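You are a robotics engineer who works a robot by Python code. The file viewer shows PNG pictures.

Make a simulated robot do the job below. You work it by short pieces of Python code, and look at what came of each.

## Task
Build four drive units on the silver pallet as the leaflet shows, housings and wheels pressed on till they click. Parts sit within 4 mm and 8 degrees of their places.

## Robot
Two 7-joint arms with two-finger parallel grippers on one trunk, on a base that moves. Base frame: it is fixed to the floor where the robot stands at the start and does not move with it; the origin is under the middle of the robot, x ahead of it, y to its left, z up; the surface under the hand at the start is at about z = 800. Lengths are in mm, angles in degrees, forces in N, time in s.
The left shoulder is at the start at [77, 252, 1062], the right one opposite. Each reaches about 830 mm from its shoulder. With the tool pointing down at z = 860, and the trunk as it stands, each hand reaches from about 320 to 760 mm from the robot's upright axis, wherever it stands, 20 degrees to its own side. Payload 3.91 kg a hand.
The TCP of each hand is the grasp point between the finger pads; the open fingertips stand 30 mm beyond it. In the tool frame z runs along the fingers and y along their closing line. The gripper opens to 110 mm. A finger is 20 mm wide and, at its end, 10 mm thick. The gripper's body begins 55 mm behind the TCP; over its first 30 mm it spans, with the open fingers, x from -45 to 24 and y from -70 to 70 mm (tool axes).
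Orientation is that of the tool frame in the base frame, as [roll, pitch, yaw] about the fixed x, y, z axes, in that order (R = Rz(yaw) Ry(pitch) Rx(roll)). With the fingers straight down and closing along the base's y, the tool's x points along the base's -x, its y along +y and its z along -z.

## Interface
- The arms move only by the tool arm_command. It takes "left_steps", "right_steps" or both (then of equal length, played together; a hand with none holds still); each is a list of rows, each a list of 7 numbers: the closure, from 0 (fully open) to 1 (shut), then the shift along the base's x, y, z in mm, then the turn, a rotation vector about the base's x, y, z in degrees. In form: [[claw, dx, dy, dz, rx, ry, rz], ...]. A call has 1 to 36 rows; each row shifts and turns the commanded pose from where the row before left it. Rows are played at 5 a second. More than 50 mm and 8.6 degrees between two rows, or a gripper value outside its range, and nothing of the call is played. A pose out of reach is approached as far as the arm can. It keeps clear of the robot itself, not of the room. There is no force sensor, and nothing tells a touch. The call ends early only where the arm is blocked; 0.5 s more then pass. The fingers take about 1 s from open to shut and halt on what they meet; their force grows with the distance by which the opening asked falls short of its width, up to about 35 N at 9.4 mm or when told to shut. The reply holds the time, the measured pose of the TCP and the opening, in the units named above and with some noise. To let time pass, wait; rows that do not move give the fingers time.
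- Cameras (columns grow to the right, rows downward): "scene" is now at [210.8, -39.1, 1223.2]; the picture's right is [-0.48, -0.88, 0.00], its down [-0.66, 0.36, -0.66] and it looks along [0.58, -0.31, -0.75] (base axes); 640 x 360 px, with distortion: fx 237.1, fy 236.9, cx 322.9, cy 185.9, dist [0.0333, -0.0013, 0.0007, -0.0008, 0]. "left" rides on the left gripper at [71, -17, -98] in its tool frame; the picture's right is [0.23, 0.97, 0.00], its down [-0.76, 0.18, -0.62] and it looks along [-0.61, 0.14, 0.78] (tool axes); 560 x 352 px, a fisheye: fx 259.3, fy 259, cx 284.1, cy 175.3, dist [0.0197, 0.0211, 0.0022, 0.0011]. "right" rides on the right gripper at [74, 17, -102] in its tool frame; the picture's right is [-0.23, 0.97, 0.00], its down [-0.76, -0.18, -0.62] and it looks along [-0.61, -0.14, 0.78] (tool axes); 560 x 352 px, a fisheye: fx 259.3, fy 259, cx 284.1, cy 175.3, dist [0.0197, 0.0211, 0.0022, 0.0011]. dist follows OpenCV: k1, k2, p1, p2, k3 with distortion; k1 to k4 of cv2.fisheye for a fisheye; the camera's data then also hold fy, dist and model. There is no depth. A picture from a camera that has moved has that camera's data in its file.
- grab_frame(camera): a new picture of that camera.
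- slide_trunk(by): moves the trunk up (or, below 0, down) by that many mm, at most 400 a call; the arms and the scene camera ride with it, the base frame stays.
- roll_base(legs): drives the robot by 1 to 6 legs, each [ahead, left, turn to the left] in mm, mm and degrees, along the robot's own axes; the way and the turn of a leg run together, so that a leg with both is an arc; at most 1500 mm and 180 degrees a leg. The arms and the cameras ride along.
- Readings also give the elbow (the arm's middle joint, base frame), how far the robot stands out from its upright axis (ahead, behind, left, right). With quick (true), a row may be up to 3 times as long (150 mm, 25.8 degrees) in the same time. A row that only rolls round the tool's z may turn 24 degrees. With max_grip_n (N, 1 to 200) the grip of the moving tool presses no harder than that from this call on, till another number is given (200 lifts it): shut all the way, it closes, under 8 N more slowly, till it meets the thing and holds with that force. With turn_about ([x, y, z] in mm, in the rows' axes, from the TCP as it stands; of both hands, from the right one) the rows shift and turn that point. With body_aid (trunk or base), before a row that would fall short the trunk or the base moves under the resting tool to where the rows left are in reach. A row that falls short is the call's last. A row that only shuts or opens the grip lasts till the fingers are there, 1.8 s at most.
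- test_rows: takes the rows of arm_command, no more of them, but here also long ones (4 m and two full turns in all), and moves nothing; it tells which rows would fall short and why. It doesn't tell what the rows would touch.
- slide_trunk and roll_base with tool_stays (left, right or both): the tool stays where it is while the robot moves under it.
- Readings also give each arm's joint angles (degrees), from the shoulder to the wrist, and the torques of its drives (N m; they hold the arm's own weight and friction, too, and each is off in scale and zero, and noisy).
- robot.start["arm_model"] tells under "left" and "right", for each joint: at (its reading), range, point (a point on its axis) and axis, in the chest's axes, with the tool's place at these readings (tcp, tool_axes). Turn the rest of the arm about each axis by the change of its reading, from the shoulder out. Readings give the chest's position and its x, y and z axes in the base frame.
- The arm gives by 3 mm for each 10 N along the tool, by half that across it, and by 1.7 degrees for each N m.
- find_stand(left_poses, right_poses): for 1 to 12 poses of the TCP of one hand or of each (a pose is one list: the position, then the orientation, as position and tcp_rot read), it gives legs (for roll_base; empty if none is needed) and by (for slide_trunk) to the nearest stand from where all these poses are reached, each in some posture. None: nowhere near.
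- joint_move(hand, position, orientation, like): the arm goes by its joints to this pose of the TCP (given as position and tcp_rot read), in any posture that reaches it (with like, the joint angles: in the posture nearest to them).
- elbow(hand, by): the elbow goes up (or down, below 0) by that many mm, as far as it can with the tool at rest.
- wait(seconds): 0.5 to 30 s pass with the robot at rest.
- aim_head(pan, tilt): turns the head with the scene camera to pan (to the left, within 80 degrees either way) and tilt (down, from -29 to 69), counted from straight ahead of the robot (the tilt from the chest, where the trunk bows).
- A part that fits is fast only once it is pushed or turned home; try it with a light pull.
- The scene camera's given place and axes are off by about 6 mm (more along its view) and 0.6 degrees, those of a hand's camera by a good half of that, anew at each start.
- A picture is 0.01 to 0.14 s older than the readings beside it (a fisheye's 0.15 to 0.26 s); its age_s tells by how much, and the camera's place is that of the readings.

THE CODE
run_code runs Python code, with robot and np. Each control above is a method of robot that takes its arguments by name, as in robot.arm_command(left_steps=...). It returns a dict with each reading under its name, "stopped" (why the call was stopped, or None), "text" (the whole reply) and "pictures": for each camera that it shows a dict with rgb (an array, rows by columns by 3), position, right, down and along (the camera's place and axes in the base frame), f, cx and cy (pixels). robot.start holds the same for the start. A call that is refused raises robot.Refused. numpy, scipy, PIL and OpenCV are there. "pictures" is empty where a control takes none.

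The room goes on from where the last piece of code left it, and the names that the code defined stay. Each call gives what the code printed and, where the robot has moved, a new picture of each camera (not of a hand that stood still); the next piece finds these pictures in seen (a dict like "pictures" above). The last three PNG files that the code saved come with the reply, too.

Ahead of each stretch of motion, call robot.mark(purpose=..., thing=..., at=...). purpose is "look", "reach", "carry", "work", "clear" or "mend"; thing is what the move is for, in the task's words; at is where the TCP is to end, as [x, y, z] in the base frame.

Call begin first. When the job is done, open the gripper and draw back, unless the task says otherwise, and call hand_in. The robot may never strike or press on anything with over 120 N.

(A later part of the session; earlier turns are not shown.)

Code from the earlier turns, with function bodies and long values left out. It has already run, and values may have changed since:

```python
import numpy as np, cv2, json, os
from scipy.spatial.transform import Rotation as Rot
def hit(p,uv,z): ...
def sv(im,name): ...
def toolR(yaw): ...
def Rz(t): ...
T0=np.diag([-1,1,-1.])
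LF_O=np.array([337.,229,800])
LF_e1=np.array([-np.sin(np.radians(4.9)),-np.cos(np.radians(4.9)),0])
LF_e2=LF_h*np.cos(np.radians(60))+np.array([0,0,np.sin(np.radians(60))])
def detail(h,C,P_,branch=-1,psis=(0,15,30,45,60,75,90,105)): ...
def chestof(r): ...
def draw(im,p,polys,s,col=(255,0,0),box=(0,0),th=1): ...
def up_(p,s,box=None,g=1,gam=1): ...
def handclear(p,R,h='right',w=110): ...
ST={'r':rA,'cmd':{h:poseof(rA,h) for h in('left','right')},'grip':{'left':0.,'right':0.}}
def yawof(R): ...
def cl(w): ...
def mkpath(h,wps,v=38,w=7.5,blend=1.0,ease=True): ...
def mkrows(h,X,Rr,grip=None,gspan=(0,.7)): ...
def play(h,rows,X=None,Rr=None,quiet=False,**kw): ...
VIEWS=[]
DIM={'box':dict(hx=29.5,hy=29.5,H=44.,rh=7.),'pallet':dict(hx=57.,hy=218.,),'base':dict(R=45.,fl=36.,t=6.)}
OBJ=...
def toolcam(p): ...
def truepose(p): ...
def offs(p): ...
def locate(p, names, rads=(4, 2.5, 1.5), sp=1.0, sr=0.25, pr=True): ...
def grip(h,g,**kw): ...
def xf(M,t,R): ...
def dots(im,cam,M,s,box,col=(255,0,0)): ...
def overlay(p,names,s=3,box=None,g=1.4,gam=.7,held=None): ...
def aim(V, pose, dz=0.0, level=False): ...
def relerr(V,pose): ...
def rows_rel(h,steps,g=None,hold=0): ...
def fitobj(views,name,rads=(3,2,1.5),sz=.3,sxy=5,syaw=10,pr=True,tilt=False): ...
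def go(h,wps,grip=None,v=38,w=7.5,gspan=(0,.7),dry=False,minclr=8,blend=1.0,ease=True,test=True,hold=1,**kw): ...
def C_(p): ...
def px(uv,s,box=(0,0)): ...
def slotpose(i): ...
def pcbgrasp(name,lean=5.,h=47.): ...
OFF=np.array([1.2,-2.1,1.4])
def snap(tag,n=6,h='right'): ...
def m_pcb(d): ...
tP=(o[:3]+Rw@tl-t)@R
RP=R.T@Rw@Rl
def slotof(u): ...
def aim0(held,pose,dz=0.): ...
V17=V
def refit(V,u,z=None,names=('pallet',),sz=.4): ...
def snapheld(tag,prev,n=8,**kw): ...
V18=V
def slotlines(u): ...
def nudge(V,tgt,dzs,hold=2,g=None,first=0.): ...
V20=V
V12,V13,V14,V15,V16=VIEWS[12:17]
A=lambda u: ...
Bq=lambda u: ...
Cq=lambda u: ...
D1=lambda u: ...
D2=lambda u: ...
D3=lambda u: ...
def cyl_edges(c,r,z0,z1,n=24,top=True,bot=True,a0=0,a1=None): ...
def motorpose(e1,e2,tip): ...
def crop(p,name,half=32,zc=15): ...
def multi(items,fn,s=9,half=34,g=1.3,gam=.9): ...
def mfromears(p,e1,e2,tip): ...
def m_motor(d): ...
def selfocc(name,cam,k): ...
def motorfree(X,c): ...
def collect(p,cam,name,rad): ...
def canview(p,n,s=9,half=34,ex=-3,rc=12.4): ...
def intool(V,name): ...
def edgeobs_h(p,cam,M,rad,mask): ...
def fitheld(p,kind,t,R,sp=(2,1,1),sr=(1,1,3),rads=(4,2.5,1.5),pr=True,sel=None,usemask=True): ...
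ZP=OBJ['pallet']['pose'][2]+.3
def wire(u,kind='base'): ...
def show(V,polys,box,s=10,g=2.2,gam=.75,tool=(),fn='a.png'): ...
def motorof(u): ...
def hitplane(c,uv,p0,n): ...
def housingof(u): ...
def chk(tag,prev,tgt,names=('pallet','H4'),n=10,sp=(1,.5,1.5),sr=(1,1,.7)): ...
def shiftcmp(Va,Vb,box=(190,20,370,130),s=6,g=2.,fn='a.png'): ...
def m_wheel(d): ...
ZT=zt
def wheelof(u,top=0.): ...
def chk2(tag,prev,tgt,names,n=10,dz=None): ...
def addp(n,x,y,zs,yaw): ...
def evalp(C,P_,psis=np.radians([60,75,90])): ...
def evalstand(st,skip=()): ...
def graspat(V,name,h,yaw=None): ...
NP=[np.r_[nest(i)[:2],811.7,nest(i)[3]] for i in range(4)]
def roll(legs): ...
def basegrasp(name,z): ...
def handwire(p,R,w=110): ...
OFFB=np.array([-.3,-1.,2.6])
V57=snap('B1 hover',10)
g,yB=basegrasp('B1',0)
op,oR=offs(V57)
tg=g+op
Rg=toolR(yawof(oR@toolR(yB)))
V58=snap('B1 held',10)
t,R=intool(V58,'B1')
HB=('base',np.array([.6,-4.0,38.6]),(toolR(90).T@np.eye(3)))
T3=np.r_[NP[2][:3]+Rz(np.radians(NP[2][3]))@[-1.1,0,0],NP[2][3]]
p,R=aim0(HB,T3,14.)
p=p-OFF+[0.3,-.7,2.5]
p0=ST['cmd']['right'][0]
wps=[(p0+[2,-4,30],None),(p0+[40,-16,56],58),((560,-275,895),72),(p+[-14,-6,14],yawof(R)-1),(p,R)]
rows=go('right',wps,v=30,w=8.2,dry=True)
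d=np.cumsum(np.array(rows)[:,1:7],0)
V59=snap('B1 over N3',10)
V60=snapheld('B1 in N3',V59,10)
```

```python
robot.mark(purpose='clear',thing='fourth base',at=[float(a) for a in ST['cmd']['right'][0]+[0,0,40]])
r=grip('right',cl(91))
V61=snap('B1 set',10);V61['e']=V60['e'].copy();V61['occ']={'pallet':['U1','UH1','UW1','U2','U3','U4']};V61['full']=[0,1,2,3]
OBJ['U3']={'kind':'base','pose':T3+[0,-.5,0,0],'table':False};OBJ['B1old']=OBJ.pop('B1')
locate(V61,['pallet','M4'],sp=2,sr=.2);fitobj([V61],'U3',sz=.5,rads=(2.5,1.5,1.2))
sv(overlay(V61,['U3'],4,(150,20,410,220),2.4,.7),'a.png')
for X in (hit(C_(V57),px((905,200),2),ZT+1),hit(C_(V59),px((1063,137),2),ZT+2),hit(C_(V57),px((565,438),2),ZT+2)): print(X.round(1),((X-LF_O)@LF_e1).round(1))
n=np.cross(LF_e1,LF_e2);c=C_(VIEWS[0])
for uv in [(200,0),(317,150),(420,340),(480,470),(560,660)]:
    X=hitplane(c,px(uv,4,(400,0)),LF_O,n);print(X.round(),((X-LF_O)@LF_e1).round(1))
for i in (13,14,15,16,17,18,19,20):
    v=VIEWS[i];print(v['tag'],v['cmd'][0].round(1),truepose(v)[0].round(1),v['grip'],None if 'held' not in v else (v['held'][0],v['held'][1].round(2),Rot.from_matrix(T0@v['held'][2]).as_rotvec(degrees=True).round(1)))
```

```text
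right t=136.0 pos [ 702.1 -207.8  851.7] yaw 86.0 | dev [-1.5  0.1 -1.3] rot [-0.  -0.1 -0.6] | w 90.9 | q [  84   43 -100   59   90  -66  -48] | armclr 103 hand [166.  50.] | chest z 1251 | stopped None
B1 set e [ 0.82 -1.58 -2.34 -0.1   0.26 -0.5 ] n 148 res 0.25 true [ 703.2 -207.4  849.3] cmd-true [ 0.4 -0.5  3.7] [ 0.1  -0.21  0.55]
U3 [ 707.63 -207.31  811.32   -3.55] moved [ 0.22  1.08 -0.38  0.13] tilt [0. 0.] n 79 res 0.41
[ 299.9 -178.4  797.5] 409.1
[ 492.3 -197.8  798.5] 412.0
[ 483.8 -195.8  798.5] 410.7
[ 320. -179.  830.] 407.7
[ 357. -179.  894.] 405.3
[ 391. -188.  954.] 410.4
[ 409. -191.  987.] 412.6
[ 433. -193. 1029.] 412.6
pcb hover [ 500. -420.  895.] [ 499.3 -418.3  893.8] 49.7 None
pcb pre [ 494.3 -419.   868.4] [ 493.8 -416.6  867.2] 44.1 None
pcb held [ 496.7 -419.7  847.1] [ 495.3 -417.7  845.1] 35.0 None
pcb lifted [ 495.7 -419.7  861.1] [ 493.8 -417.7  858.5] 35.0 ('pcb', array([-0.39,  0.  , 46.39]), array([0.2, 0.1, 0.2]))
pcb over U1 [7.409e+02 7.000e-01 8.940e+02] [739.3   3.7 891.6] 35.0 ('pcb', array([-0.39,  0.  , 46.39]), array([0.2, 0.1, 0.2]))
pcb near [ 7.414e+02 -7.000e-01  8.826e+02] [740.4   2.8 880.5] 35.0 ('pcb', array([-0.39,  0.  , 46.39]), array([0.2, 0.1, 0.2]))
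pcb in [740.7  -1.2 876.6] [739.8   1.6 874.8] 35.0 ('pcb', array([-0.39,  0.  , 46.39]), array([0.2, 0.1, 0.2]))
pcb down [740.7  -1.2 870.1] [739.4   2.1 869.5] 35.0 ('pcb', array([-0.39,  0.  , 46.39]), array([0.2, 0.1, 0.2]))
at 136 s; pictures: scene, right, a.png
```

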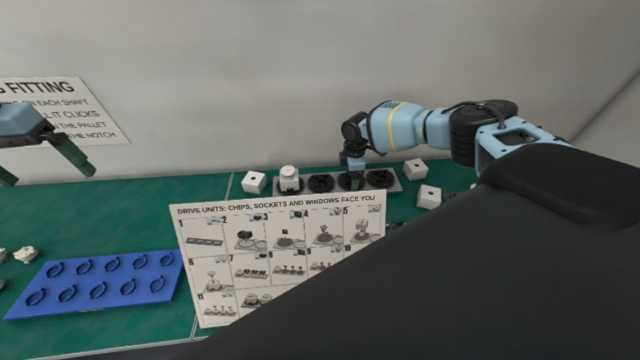

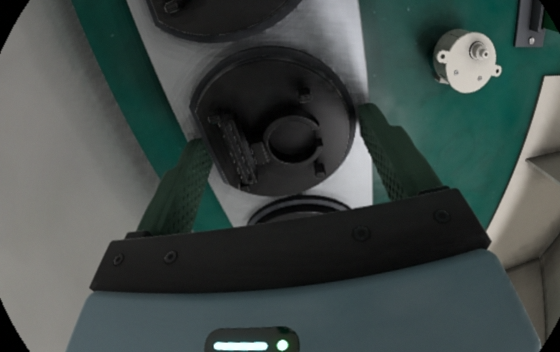

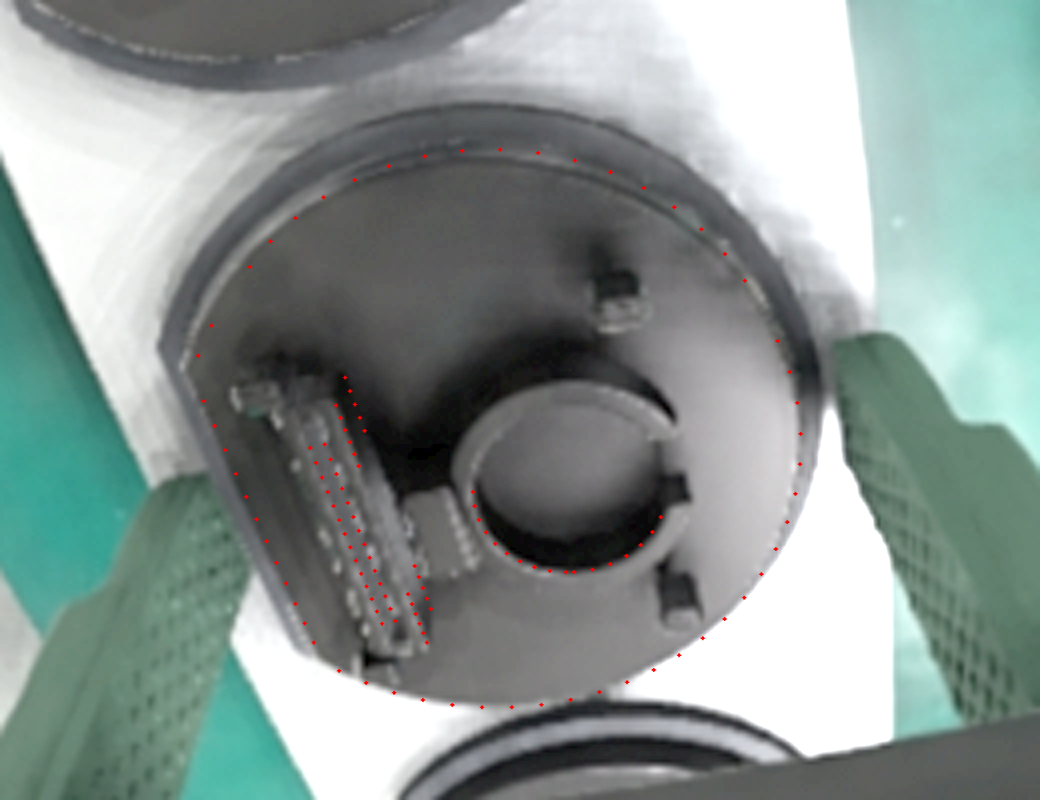

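```python
LF_W=413
DIM['pcbL']['lean']=4.0
for i in range(3): OBJ['P%d'%(i+1)]['pose']=slotpose(i)+[0,.5,.3,0]
OFFB=np.array([.8,-.8,2.6])
pt,Rt=pcbgrasp('P1',4.);tg=pt+OFFB-Rt[:,2]*27;p0=ST['cmd']['right'][0]
wps=[(p0+[0,0,32],84),(p0+[-70,-35,40],52),(tg+[16,-4,12],Rot.from_rotvec([0,0,6],degrees=True).as_matrix()@Rt),(tg,Rt)]
rows=go('right',wps,grip=cl(44),gspan=(.2,.8),v=32,w=8,dry=True);d=np.cumsum(np.array(rows)[:,1:7],0);print((p0+d[:,:3]).round()[:5],tg)
robot.mark(purpose='reach',thing='second circuit board',at=[float(a) for a in pt+OFFB])
r=go('right',wps,grip=cl(44),gspan=(.2,.8),v=32,w=8,hold=2)
V62=snap('P1 pre',10);V62['e']=np.r_[OFF-OFFB,0,0,0]
locate(V62,['rack','M4','pallet'],sp=2,sr=.2,rads=(5,3,2,1.5))
for k in ('P1','P2','P3'): fitobj([V62],k,sz=.3,syaw=1,tilt=True,rads=(2.5,1.5,1.2))
sv(overlay(V62,['P1','P2','P3','rack'],5,(130,50,380,200),2,.75),'a.png')
```

```text
rows 15 clear leaflet/wall [14. 49.] every row is in reach
[[ 703. -208.  860.]
 [ 700. -210.  877.]
 [ 688. -216.  886.]
 [ 672. -224.  889.]
 [ 656. -232.  890.]] [ 508.66134063 -255.88805374  875.72341087]
right t=139.5 pos [ 509.1 -254.9  875.2] yaw -5.1 | dev [ 0.4  1.  -0.5] rot [-0.2  0.3 -0.3] | w 43.5 | q [  83   73 -104  117   66  -64   76] | armclr 22 hand [ 13. 264.] | chest z 1251 | stopped None
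P1 pre e [ 0.57  0.42 -1.17 -0.05  0.18 -0.23] n 141 res 0.42 true [ 508.  -253.4  873.2] cmd-true [ 0.6 -2.5  2.6] [ 0.05 -0.13  0.28]
P1 [ 514.02 -256.65  799.37   -5.12] moved [ 1.29 -1.15  0.08 -0.32] tilt [ 0.17 -1.14] n 60 res 0.27
P2 [ 509.58 -311.05  799.35   -5.49] moved [ 1.38 -1.54  0.05 -0.69] tilt [-0.79 -1.31] n 55 res 0.23
P3 [ 505.24 -364.82  799.27   -4.62] moved [ 1.57 -1.29 -0.02  0.17] tilt [-0.35 -1.05] n 63 res 0.26
at 140 s; pictures: scene, right, a.png
```

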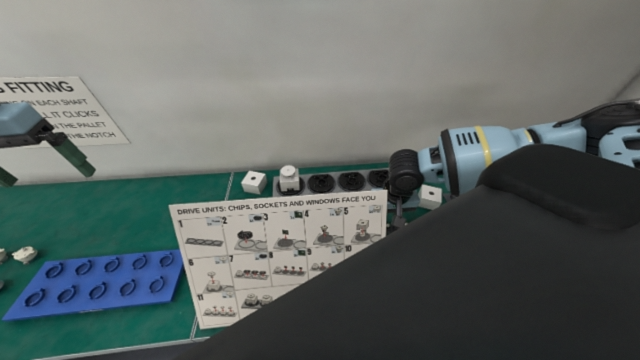

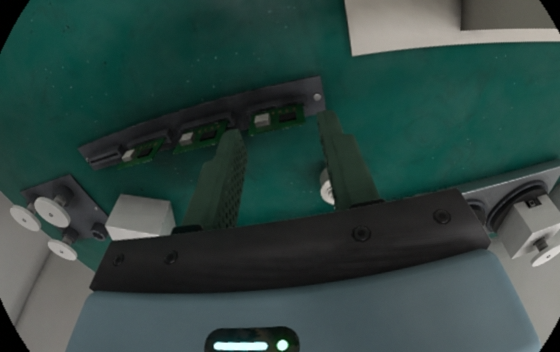

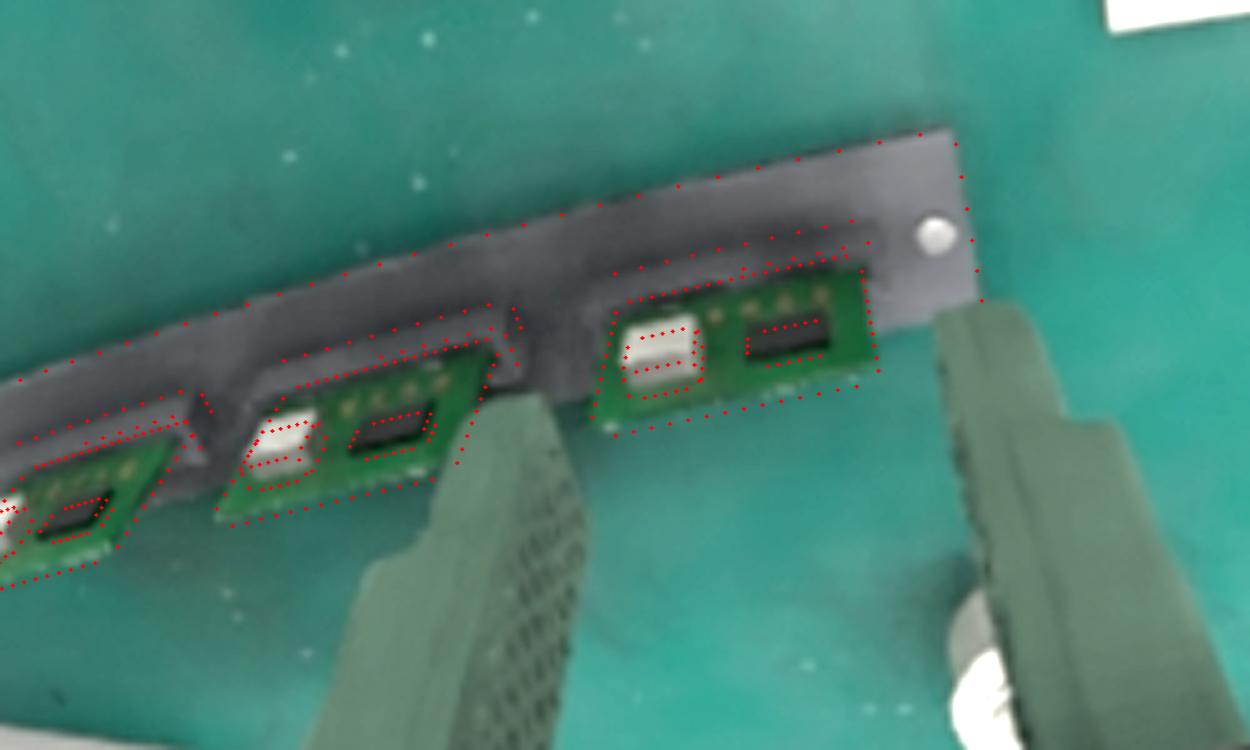

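```python
def pcbfit(V,k,i,tilt=False):
    OBJ[k]['pose']=slotpose(i)+[0,.2,.3,0];fitobj([V],k,sz=.05,syaw=.5,tilt=tilt,rads=(2.5,1.5,1.2),pr=False);d=OBJ[k]['pose']-slotpose(i);print(V['tag'],k,'rel slot',d.round(2),'in tool',intool(V,k)[0].round(2))
W14=dict(V14);W14['e']=V14['e'].copy();locate(W14,['rack'],sp=1.5,sr=.1)
for i in (3,2,1): pcbfit(W14,'P%d'%(i+1),i)
W15=dict(V15);W15['e']=V15['e'].copy();locate(W15,['rack'],sp=1.5,sr=.1);pcbfit(W15,'P4',3)
V62['e']=np.r_[OFF-OFFB,0,0,-.2];locate(V62,['rack'],sp=1.5,sr=.15)
for i in (2,1,0): pcbfit(V62,'P%d'%(i+1),i)
sv(np.vstack([overlay(W14,['P4','rack'],10,(225,90,335,150),2,.75),overlay(V62,['P1','rack'],10,(225,85,335,145),2.4,.75)]),'a.png')
```

```text
pcb pre e [ 0.57  0.31 -0.07 -0.03  0.01  0.  ] n 115 res 0.20 true [ 493.7 -416.6  867. ] cmd-true [ 0.6 -2.4  1.5] [0.03 0.04 0.05]
pcb pre P4 rel slot [-0.35  0.8   0.29 -0.02] in tool [ 0.81 -0.17 67.86]
pcb pre P3 rel slot [-0.01  0.14  0.3  -0.53] in tool [ 0.55 53.41 67.85]
pcb pre P2 rel slot [-0.29 -0.2   0.3  -0.5 ] in tool [  0.94 107.25  67.79]
pcb held e [ 0.67  0.31 -1.26  0.02  0.01 -0.09] n 113 res 0.23 true [ 496.2 -417.3  844.5] cmd-true [ 0.5 -2.4  2.7] [-0.02  0.04  0.14]
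pcb held P4 rel slot [-0.01  0.48  0.3  -0.1 ] in tool [2.300e-01 1.000e-02 4.529e+01]
P1 pre e [ 0.12  0.36 -0.62  0.09 -0.01 -0.14] n 73 res 0.26 true [ 507.6 -253.4  873.7] cmd-true [ 1.1 -2.5  2. ] [-0.09  0.06  0.19]
P1 pre P3 rel slot [ 0.63 -0.68  0.3  -0.29] in tool [  -1.14 -111.26   74.49]
P1 pre P2 rel slot [ 0.13  0.28  0.3  -0.71] in tool [ -0.38 -56.15  74.53]
P1 pre P1 rel slot [-0.31 -0.3   0.3  -0.01] in tool [ 0.2  -2.56 74.58]
at 140 s; pictures: a.png
```

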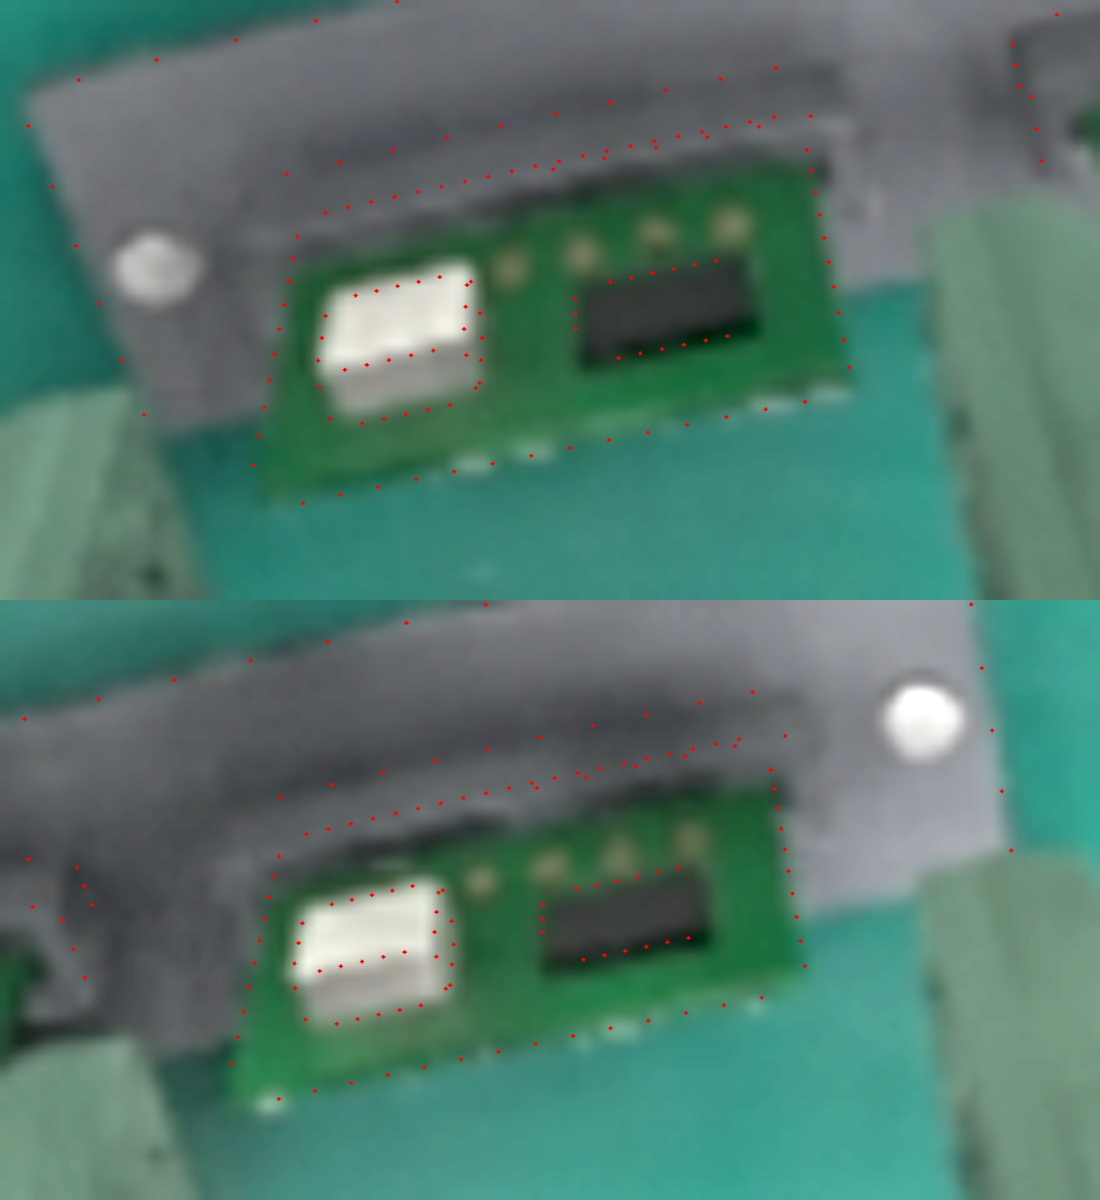

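```python
def pcbpick(V,k,tag):
    t,_=intool(V,k);p0,R0_=ST['cmd']['right'];dl=R0_@np.array([t[0]-.28,t[1],0]);dn=R0_[:,2]*(t[2]-46.9)
    rows=rows_rel('right',[dl+dn*.12,dn*.42,dn*.32,dn*.14]);r=play('right',rows,quiet=True)
    r=grip('right',1.0,max_grip_n=20)
    W=snap(tag+' held',10);W['e']=V['e'].copy();locate(W,['rack'],sp=1.5,sr=.15);return W
V63=pcbpick(V62,'P1','P1')
pcbfit(V63,'P1',0)
sv(np.vstack([up_(V15,10,(225,100,335,160),2,.75),up_(V63,10,(225,100,335,160),2.4,.75)]),'a.png')
for V in (V15,V16,V63):
    W=dict(V);fitheld(W,'pcb',tP,RP,sp=(1,1,1),sr=(1,2,1),usemask=False,rads=(3,2,1.5))
```

```text
right t=141.7 pos [ 509.5 -257.5  847.8] yaw -4.9 | dev [-0.9  1.1 -0.3] rot [-0.1 -0.1 -0.1] | w 35.1 | q [  82   72 -108  114   63  -60   77] | armclr 30 hand [ 23. 264.] | chest z 1251 | stopped None
P1 held e [ 0.6  -0.11 -0.78  0.05 -0.01 -0.05] n 74 res 0.38 true [ 509.8 -256.6  845.9] cmd-true [ 0.6 -2.   2.2] [-0.05  0.06  0.1 ]
P1 held P1 rel slot [ 0.77 -1.15  0.3  -0.32] in tool [-0.37 -0.26 46.78]
held pcb [-2.23  0.13 45.71] rot [ 0.29 -3.46  0.62] d [-1.83  0.13 -0.68 -0.11 -3.58 -0.43] sd [0.31 0.23 0.61 0.51 0.27 0.4 ] n 93 res 0.53
held pcb [-0.8   0.24 46.66] rot [0.76 0.2  0.33] d [-0.41  0.24  0.28 -0.58  0.07 -0.14] sd [0.29 0.19 0.59 0.42 0.26 0.36] n 93 res 0.33
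held pcb [-1.940e+00 -4.000e-02  4.603e+01] rot [ 0.29 -2.81  0.04] d [-1.55 -0.04 -0.36 -0.12 -2.93  0.15] sd [0.3  0.21 0.59 0.48 0.27 0.41] n 91 res 0.57
at 142 s; pictures: scene, right, a.png
```

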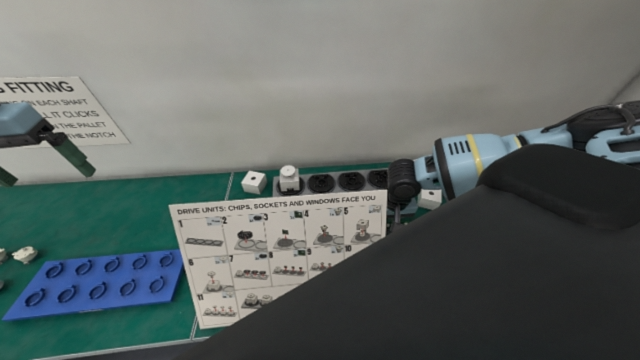

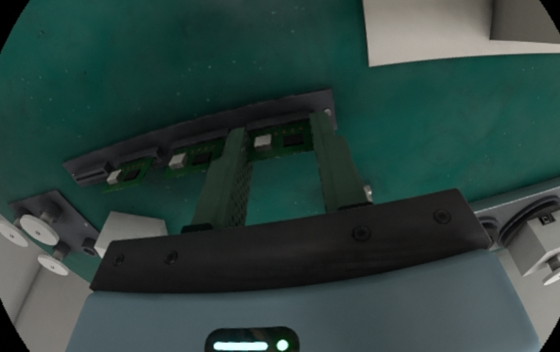

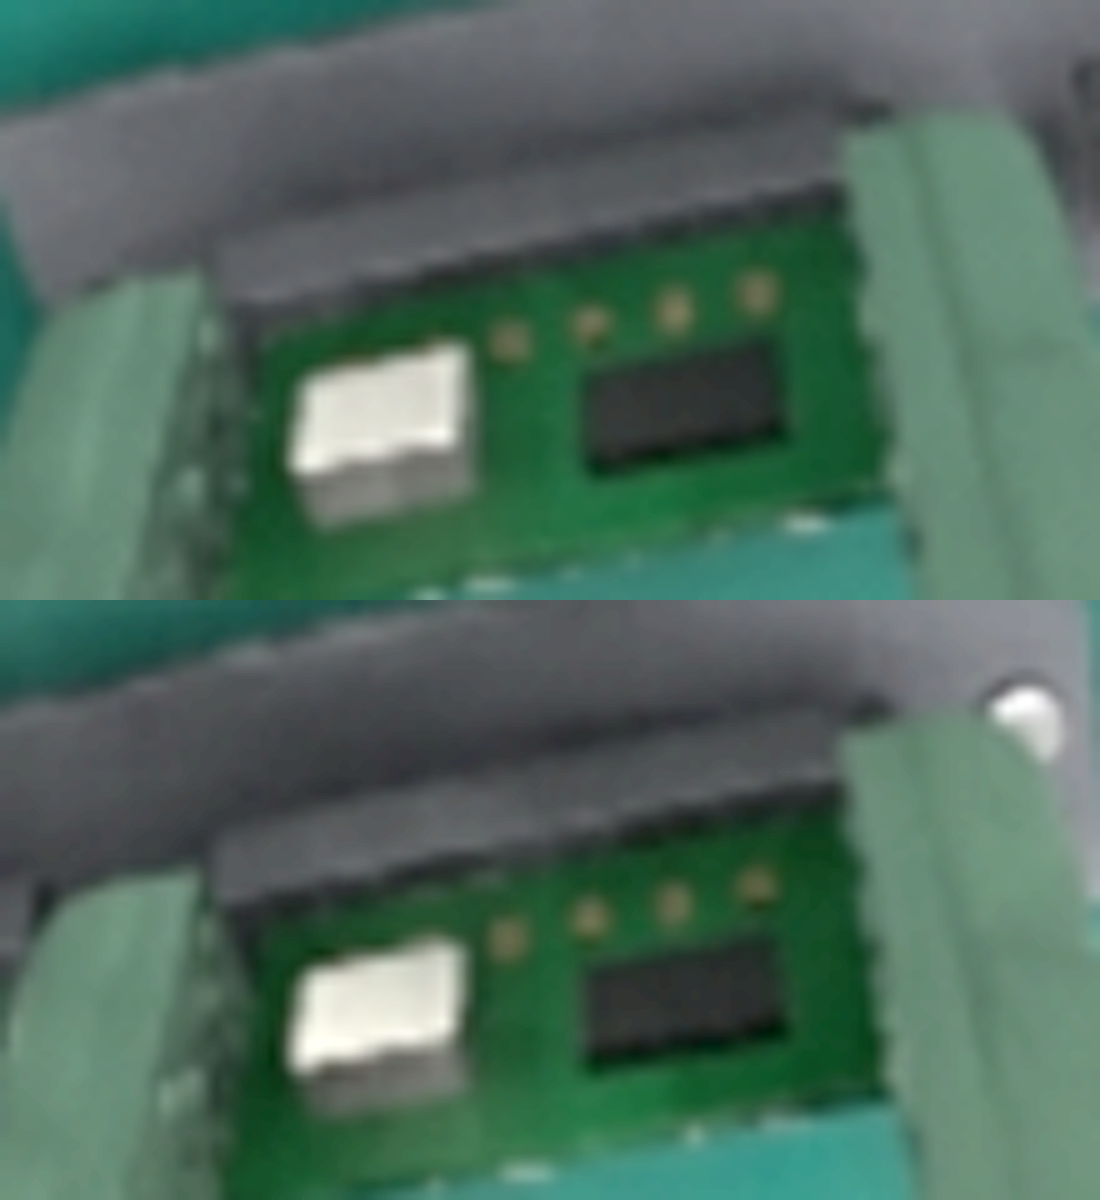

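```python
HPCB=('pcb',tP+[0,0,.5],RP)
tgt=slotof('U2');pt,Rt=aim0(HPCB,tgt,20);pt=pt-OFF+OFFB;p0,R0_=ST['cmd']['right']
print(detail('right',chestof(ST['r']),(pt[0],pt[1],870,-4),psis=(60,75,90,105)))
wps=[(p0-R0_[:,2]*24,None),(p0+[22,-3,48],None),((610,-245,905),Rt),(pt+[-6,-8,14],Rt),(pt,Rt)]
rows=go('right',wps,v=30,dry=True);d=np.cumsum(np.array(rows)[:,1:7],0);print((d[:5,:3]@R0_).round(1),pt)
```

```text
60:c73,m26(j3)q7=37 75:c59,m36(j4)q7=38 90:c44,m36(j4)q7=39 105:c26,m36(j6)q7=37
rows 14 clear leaflet/wall [20. 42.] every row is in reach
[[ -0.4  -0.   -6.5]
 [ -6.6  -0.2 -25. ]
 [-25.    0.7 -41.3]
 [-49.9   6.3 -47.2]
 [-76.2  14.4 -48.7]] [ 734.79131025 -103.89262357  893.27400567]
at 142 s; pictures: scene
```

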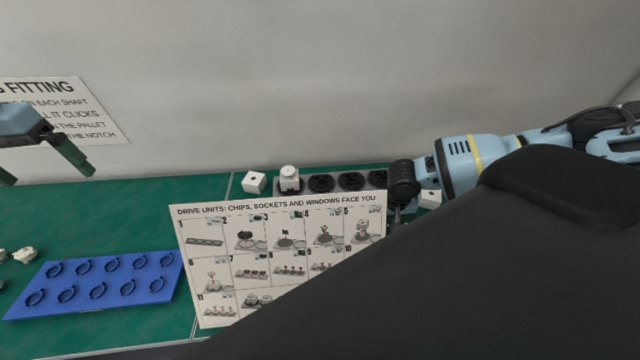

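```python
def go2(pre,wps,hold=2,dry=False,g0=None,**kw):
    h='right';c0=ST['cmd'][h];rows=rows_rel(h,pre,g=g0);gs=ST['grip'][h]
    ST['cmd'][h]=(c0[0]+np.sum([s[:3] for s in pre],0),c0[1]);ST['grip'][h]=rows[-1][0]
    try:
        X,Rr=mkpath(h,wps,kw.get('v',38),kw.get('w',7.5));r2=mkrows(h,X,Rr,kw.get('grip'),kw.get('gspan',(0,.7)))
    finally: ST['cmd'][h]=c0;ST['grip'][h]=gs
    r2[1]=[r2[1][0]]+[a+b for a,b in zip(r2[0][1:],r2[1][1:])] if np.linalg.norm(np.add(r2[0],r2[1])[1:4])<49 and np.linalg.norm(np.add(r2[0],r2[1])[4:])<8.5 and (r2.insert(0,None) or True) and r2.pop(0) is None and False else r2[1]
    rows+=r2;c=np.array([handclear(x,R,h,110*(1-a[0])) for x,R,a in zip(X[1:],Rr[1:],r2)]).min(0)
    t=robot.test_rows(right_steps=rows[:36])['text'];print('rows',len(rows),'clear',c.round(),t)
    if dry: return rows
    if 'would fall short' in t or c.min()<kw.get('minclr',8): raise RuntimeError('not played')
    return play(h,rows+[[rows[-1][0],0,0,0,0,0,0]]*hold)
def go2(pre,wps,hold=2,dry=False,**kw):
    h='right';c0=ST['cmd'][h];rows=rows_rel(h,pre)
    ST['cmd'][h]=(c0[0]+np.sum([s[:3] for s in pre],0),c0[1])
    try: X,Rr=mkpath(h,wps,kw.get('v',38),kw.get('w',7.5));r2=mkrows(h,X,Rr,kw.get('grip'),kw.get('gspan',(0,.7)))
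    finally: ST['cmd'][h]=c0
    rows+=r2;c=np.array([handclear(x,R,h,110*(1-a[0])) for x,R,a in zip(X[1:],Rr[1:],r2)]).min(0)
    t=robot.test_rows(right_steps=rows[:36])['text'];print('rows',len(rows),'clear',c.round(),t)
    if dry: return rows
    if 'would fall short' in t or c.min()<kw.get('minclr',8): raise RuntimeError('not played')
    return play(h,rows+[[rows[-1][0],0,0,0,0,0,0]]*hold)
UB=['U1','U2','U3','U4']
OCC={'pallet':['U1','UH1','UW1','U2','U3','U4']}
def vpal(tag,n=10,off=None):
    V=snap(tag,n);V['e']=np.r_[OFF-(OFFB if off is None else off),0,0,0];V['occ']={k:list(v) for k,v in OCC.items()};V['full']=[0,1,2,3];return V
robot.mark(purpose='carry',thing='second circuit board',at=[float(a) for a in pt-[0,0,20]])
r=go2([-R0_[:,2]*4,-R0_[:,2]*7],[(p0-R0_[:,2]*26,None),(p0+[22,-3,48],None),((610,-245,905),Rt),(pt+[-6,-8,14],Rt),(pt,Rt)],v=32)
V64=vpal('P1 over U2')
fitheld(V64,*HPCB,sp=(.7,.5,.7),sr=(.7,1,.7),usemask=False,rads=(2.5,1.5,1.2))
locate(V64,['pallet','UH1','H4'],sp=2,sr=.2,rads=(5,3,2,1.5))
u0=OBJ['U2']['pose'].copy();OBJ['U2']['pose'][2]=ZP;fitobj([V64],'U2',sz=.05,rads=(2,1.5,1.2));relerr(V64,slotof('U2'))
sv(overlay(V64,['pallet','UH1','H4','U3'],2,None,1.3,.7,held=V64['held']),'b.png')
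sv(overlay(V64,['U2'],8,(210,50,350,175),2.4,.75,held=V64['held']),'a.png')
```

```text
rows 15 clear [20. 42.] every row is in reach
right t=145.2 pos [ 733.1 -102.7  892. ] yaw -4.3 | dev [-1.7  1.2 -1.3] rot [ 0.1 -0.2 -0.5] | w 35.1 | q [ 87  26 -96  44  90 -73  42] | armclr 69 hand [171.  45.] | chest z 1252 | stopped None
held pcb [-2.900e-01  3.000e-02  4.727e+01] rot [0.42 1.1  0.29] d [ 0.1   0.03  0.38 -0.23  0.97 -0.1 ] sd [0.24 0.19 0.47 0.41 0.27 0.37] n 95 res 0.45
P1 over U2 e [-1.2   1.08 -0.73  0.04 -0.2  -0.42] n 246 res 0.19 true [ 732.4 -100.7  891.1] cmd-true [ 2.4 -3.2  2.1] [-0.04  0.25  0.47]
U2 [ 715.4  -101.99  811.7    -3.64] moved [ 0.12 -0.1   0.01  0.03] tilt [0. 0.] n 66 res 0.32
part - place: d [-1.77  2.42 20.51] rot [ 0.47  0.84 -0.39]
at 145 s; pictures: scene, right, b.png, a.png
```

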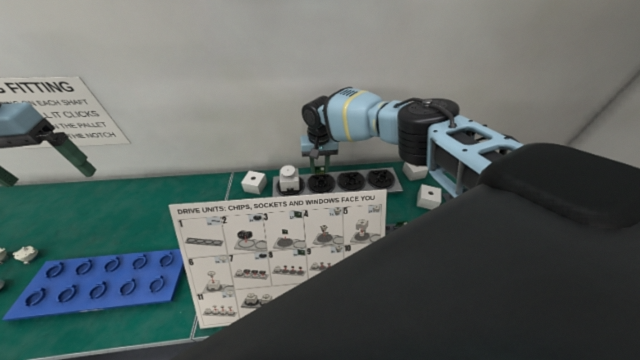

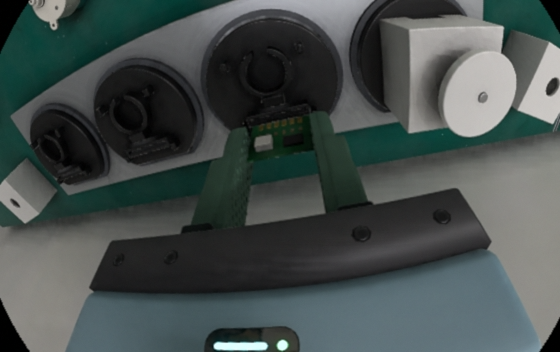

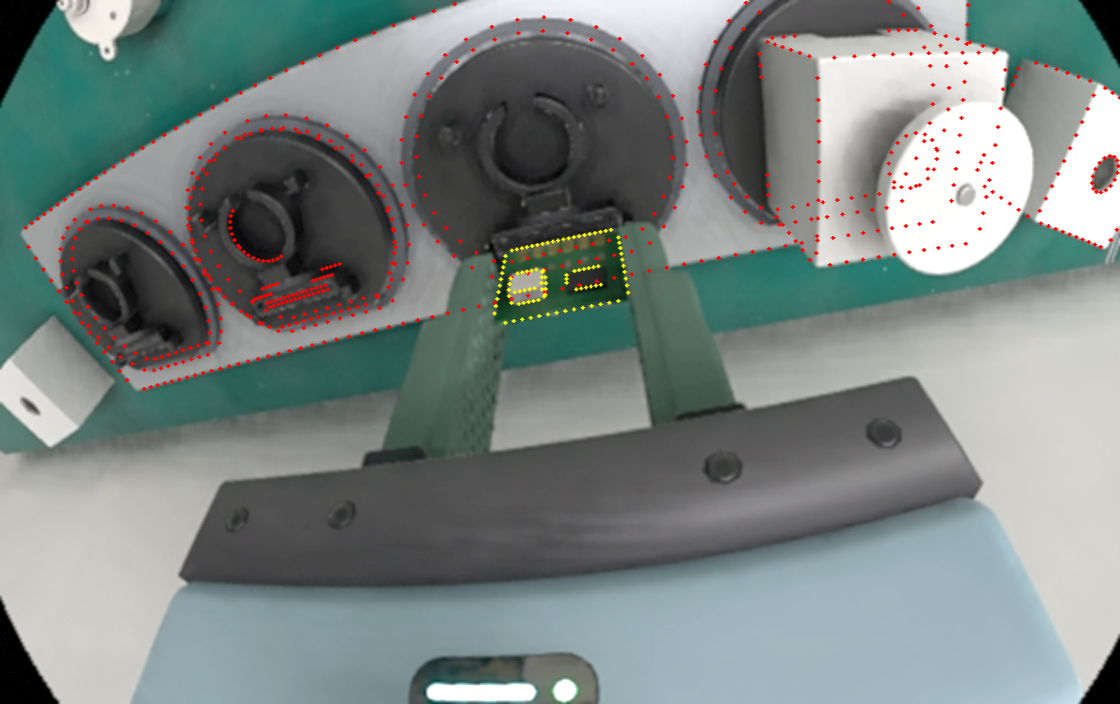

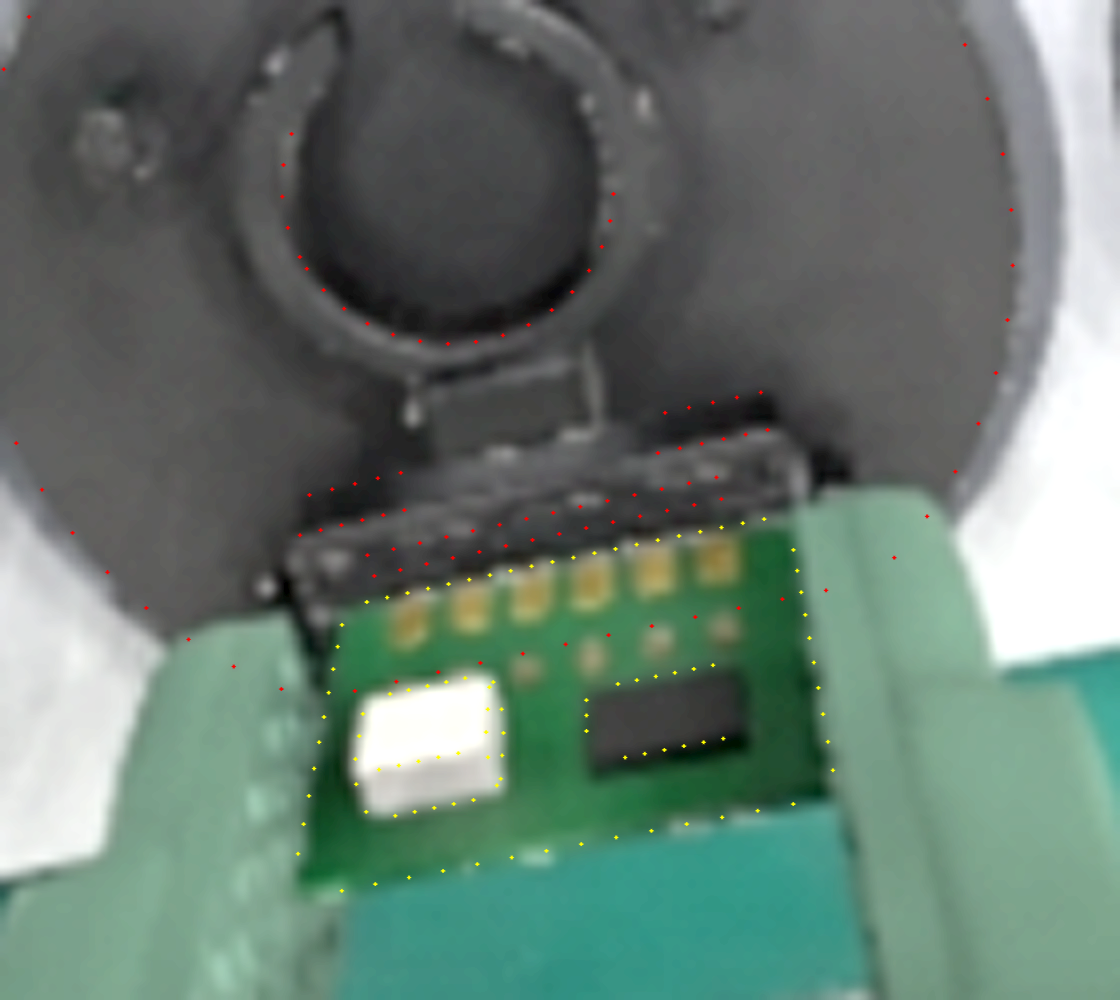

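```python
def pcbheld(V,pr=True):
    W=dict(V);t,R=fitheld(W,'pcb',tP+[0,0,.3],RP,sp=(.7,.5,.7),sr=(.7,1,.7),usemask=False,rads=(2.5,1.5,1.2),pr=pr);return t,R
ref=[pcbheld(V) for V in (V16,V17,V18)];cur=pcbheld(V64)
bias=np.mean([q[0] for q in ref[1:]],0)-tP;print('bias',bias.round(2))
V64['held']=('pcb',cur[0]-bias,RP);relerr(V64,slotof('U2'))
pt,Rt=aim(V64,slotof('U2'),10.5);print(pt-ST['cmd']['right'][0],yawof(Rt))
r=go('right',[(pt,Rt)],v=8,hold=2)
V65=snapheld('P1 near',V64,10);locate(V65,['pallet','UH1','H4'],sp=2,sr=.2);u1=OBJ['U2']['pose'].copy();fitobj([V65],'U2',sz=.05,rads=(2,1.5,1.2));relerr(V65,slotof('U2'));pcbheld(V65)
def slotshow(V,u,fn='a.png',box=(228,88,338,148)):
    im=up_(V,10,box,2.6,.8);im2=im.copy();draw(im2,C_(V),slotlines(u),10,box=box);dots(im2,toolcam(V),xf(m_pcb(DIM['pcb']),*V['held'][1:]),10,box,(255,255,0));return cv2.addWeighted(im,.4,im2,.6,0)
sv(np.vstack([slotshow(V18,'U1'),slotshow(V65,'U2')]),'a.png')
```

```text
held pcb [-0.84  0.17 46.74] rot [0.61 0.2  0.26] d [-0.44  0.17  0.05 -0.43  0.08 -0.07] sd [0.25 0.17 0.49 0.37 0.24 0.33] n 92 res 0.28
held pcb [-8.100e-01  1.000e-02  4.675e+01] rot [0.3  0.15 0.1 ] d [-0.42  0.01  0.06 -0.12  0.03  0.09] sd [0.25 0.2  0.48 0.44 0.24 0.36] n 93 res 0.28
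held pcb [-0.76  0.06 46.87] rot [0.44 0.37 0.2 ] d [-0.36  0.06  0.18 -0.26  0.24 -0.01] sd [0.24 0.19 0.47 0.41 0.24 0.34] n 94 res 0.27
held pcb [-0.22  0.05 47.14] rot [0.41 1.09 0.3 ] d [ 0.17  0.05  0.45 -0.22  0.97 -0.11] sd [0.24 0.18 0.47 0.41 0.27 0.37] n 94 res 0.47
bias [-0.39  0.04  0.42]
part - place: d [-2.23  2.41 21.07] rot [ 0.24 -0.13 -0.49]
[  2.07341646  -2.5492604  -10.56500838] -3.3516230166177943
right t=146.5 pos [ 735. -106.  882.] yaw -3.9 | dev [-1.9  0.4 -0.7] rot [ 0.1 -0.1 -0.5] | w 35.1 | q [ 86  26 -95  41  90 -72  40] | armclr 61 hand [177.  42.] | chest z 1252 | stopped None
P1 near e [-1.5   0.41 -1.81 -0.04 -0.23 -0.38] n 233 res 0.21 true [ 734.2 -103.9  879.5] cmd-true [ 2.7 -2.5  3.2] [0.04 0.28 0.43]
U2 [ 715.38 -101.82  811.72   -3.54] moved [-0.01  0.18  0.02  0.09] tilt [0. 0.] n 64 res 0.34
part - place: d [-0.21 -0.96  9.41] rot [ 0.15 -0.16 -0.05]
held pcb [-0.51 -0.   46.97] rot [0.27 0.4  0.07] d [-0.11 -0.    0.28 -0.09  0.28  0.12] sd [0.24 0.19 0.47 0.43 0.25 0.36] n 96 res 0.40
at 147 s; pictures: scene, right, a.png
```

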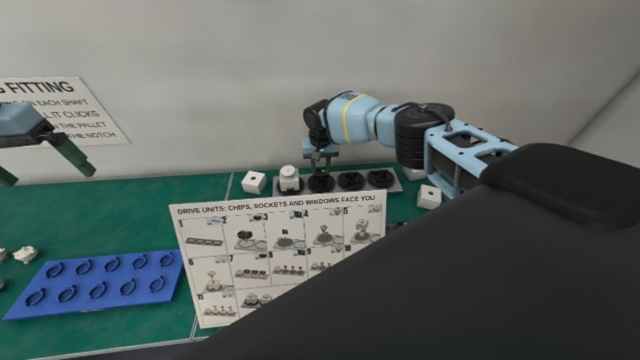

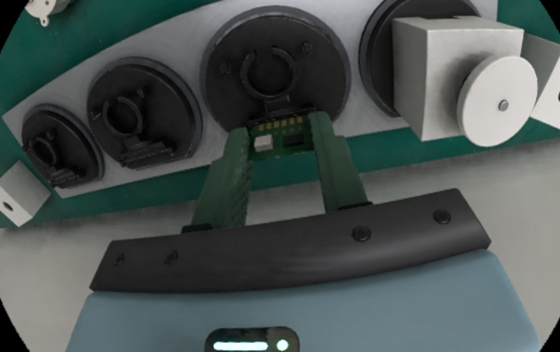

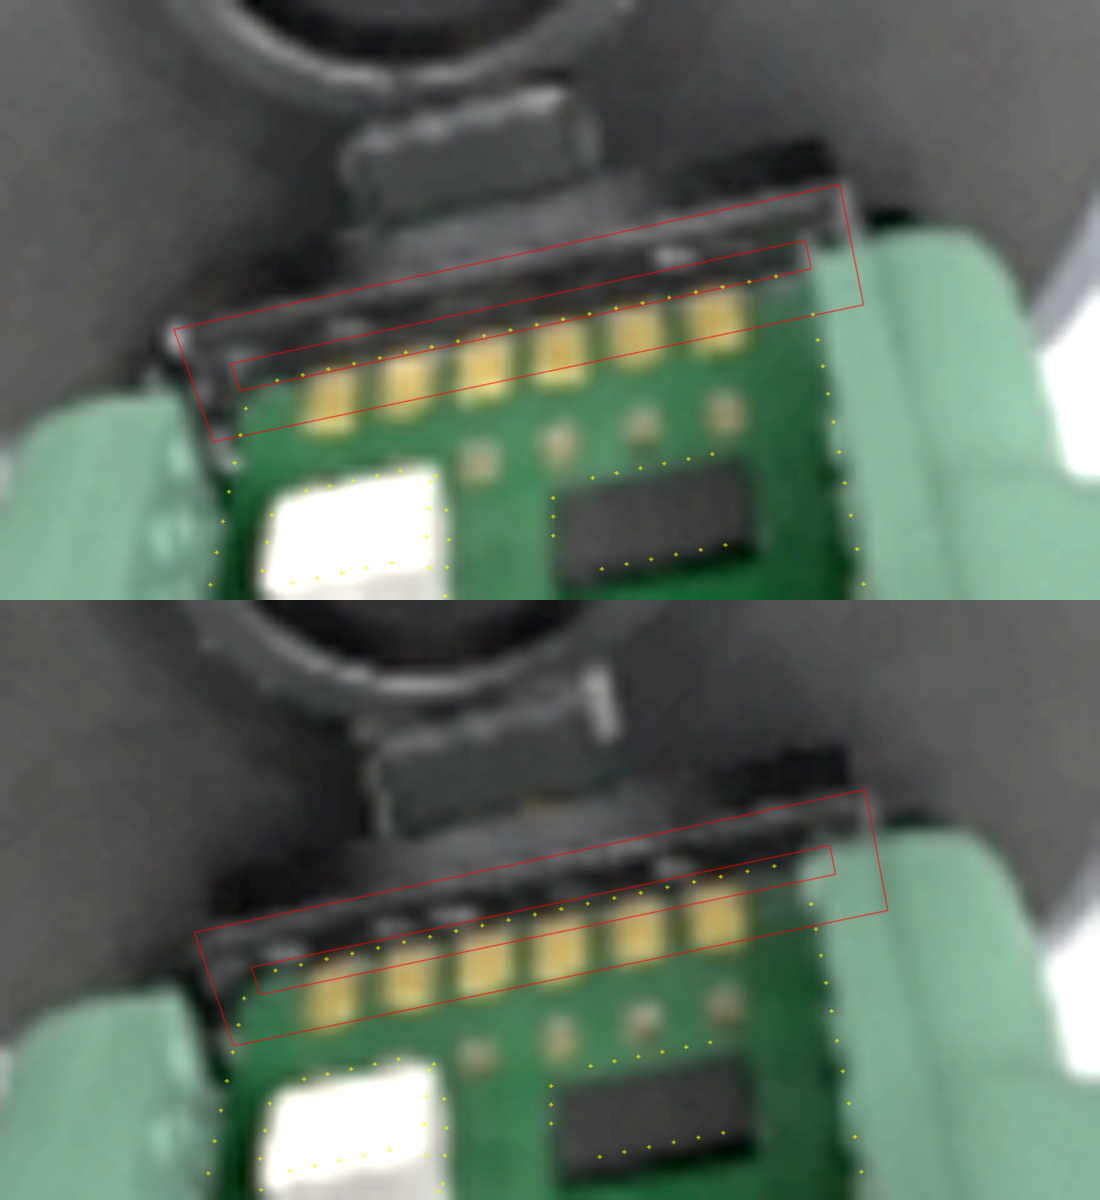

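```python
V65['held']=('pcb',pcbheld(V65,False)[0]-bias,RP)
r=nudge(V65,slotof('U2'),[-1.5,-2.5,-3,-2.8],first=-.3)
V66=snapheld('P1 down',V65,10);locate(V66,['pallet','UH1','H4'],sp=2,sr=.2);relerr(V66,slotof('U2'));pcbheld(V66)
sv(np.vstack([slotshow(V20,'U1'),slotshow(V66,'U2')]),'a.png')
```

```text
part - place: d [ 0.07 -1.01  9.57] rot [ 0.15 -0.16 -0.05]
right t=148.0 pos [ 735.7 -104.   871.9] yaw -3.9 | dev [-1.2  1.4 -0.7] rot [ 0.  -0.  -0.5] | w 35.1 | q [ 84  24 -95  38  90 -72  38] | armclr 51 hand [181.  41.] | chest z 1252 | stopped None
P1 down e [-1.54  0.85 -1.07 -0.03 -0.14 -0.37] n 217 res 0.24 true [ 734.1 -102.5  870.1] cmd-true [ 2.7 -2.9  2.5] [0.03 0.19 0.42]
part - place: d [-0.14  0.44  0.21] rot [ 0.16 -0.07 -0.04]
held pcb [-1.18 -0.08 47.05] rot [ 0.17 -0.87 -0.15] d [-0.79 -0.08  0.36  0.01 -0.99  0.34] sd [0.25 0.18 0.47 0.41 0.28 0.36] n 86 res 0.41
at 148 s; pictures: scene, right, a.png
```

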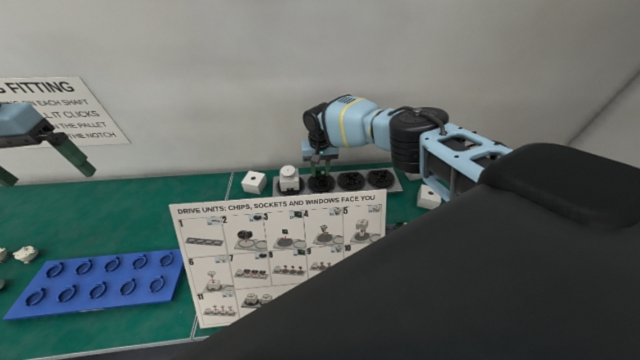

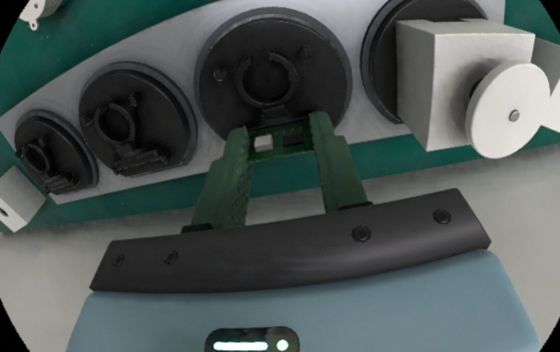

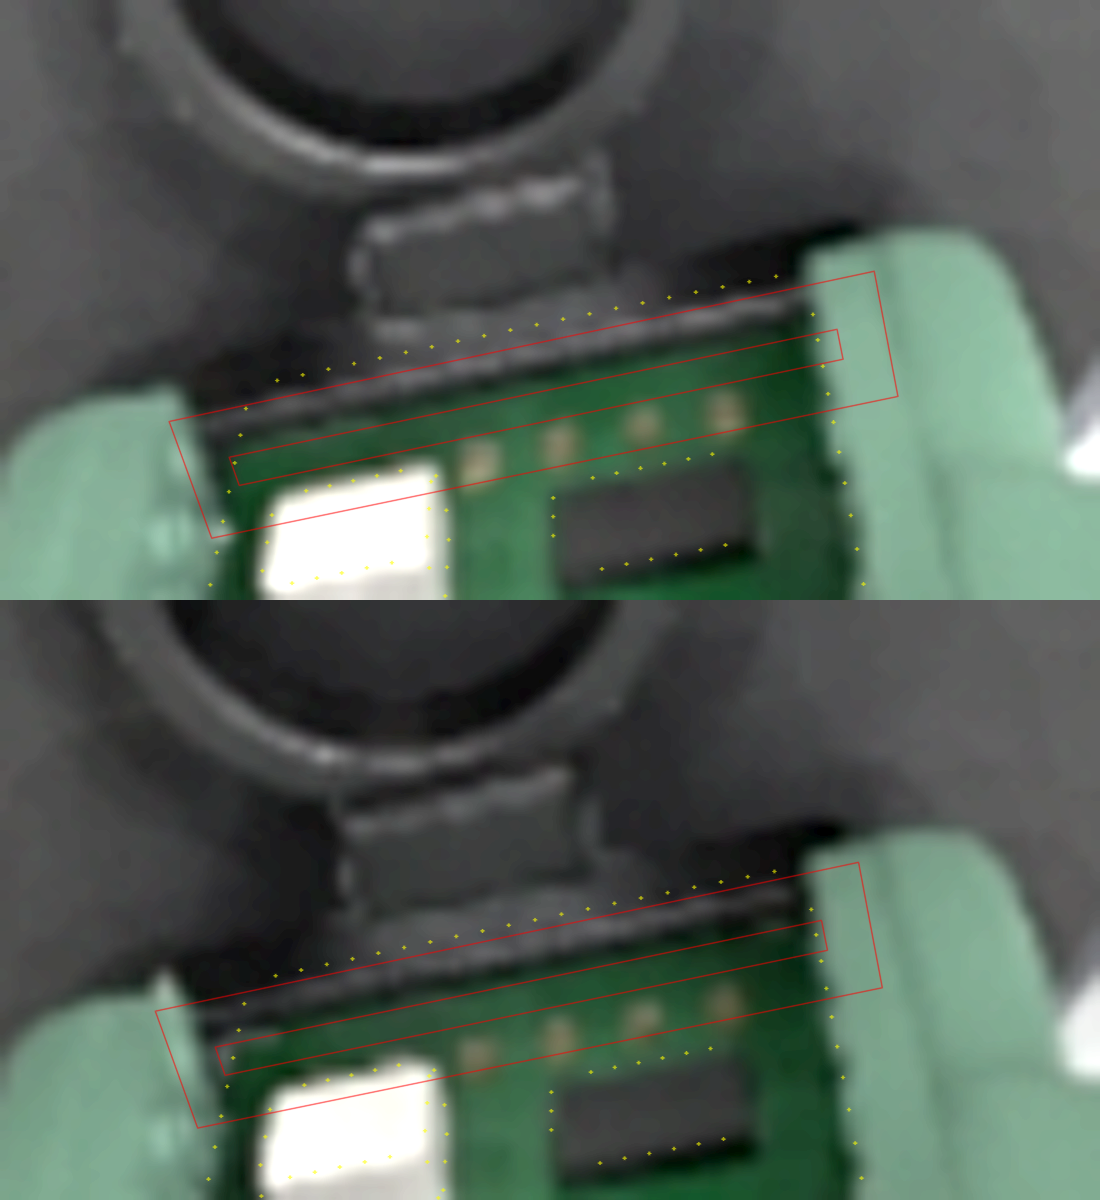

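```python
OFFR_=np.array([1.0,-2.2,2.1])
def pcbgo(k,i,what,prev):
    robot.mark(purpose='clear',thing=prev,at=[float(a) for a in ST['cmd']['right'][0]+[0,0,35]])
    grip('right',cl(44))
    OBJ[k]['pose']=slotpose(i)+[0,0,.3,0];pt,Rt=pcbgrasp(k,4.);tg=pt+OFFR_-Rt[:,2]*27.5;p0=ST['cmd']['right'][0]
    robot.mark(purpose='reach',thing=what,at=[float(a) for a in pt+OFFR_])
    mid=np.array([600,min(tg[1]+45,-255),902.])
    go('right',[(p0+[0,0,40],None),(mid,None),(tg+[8,2,12],Rt),(tg,Rt)],v=36,hold=2)
    V=snap(k+' pre',10);V['e']=np.r_[OFF-OFFR_,0,0,-.1];locate(V,['rack'],sp=1.5,sr=.15,rads=(4,2.5,1.5));pcbfit(V,k,i);return V
OBJ['UP2']=dict(kind='pcbL',pose=slotof('U2'),table=False);OBJ['P1old']=OBJ.pop('P1')
V67=pcbgo('P2',1,'third circuit board','second circuit board')
sv(overlay(V67,['P2','P3','rack'],7,(190,70,370,170),2.4,.75),'a.png')
```

```text
right t=148.7 pos [ 736.7 -103.6  871.2] yaw -3.9 | dev [-0.2  1.8 -1.4] rot [ 0.  -0.  -0.5] | w 44.2 | q [ 84  24 -95  37  90 -72  38] | armclr 50 hand [182.  40.] | chest z 1252 | stopped None
right t=151.7 pos [ 503.3 -311.6  872.9] yaw -5.3 | dev [-1.   0.2 -2.8] rot [ 0.3  0.2 -0.5] | w 44.2 | q [  82   82 -105  117   67  -60   68] | armclr 72 hand [ 69. 265.] | chest z 1252 | stopped None
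P2 pre e [ 0.41  1.18 -1.59  0.14 -0.02 -0.2 ] n 89 res 0.32 true [ 503.5 -308.5  872.7] cmd-true [ 0.8 -3.3  3. ] [-0.14  0.07  0.25]
P2 pre P2 rel slot [-0.32  0.29  0.3   0.11] in tool [ 0.75 -0.99 73.57]
at 152 s; pictures: scene, right, a.png
```

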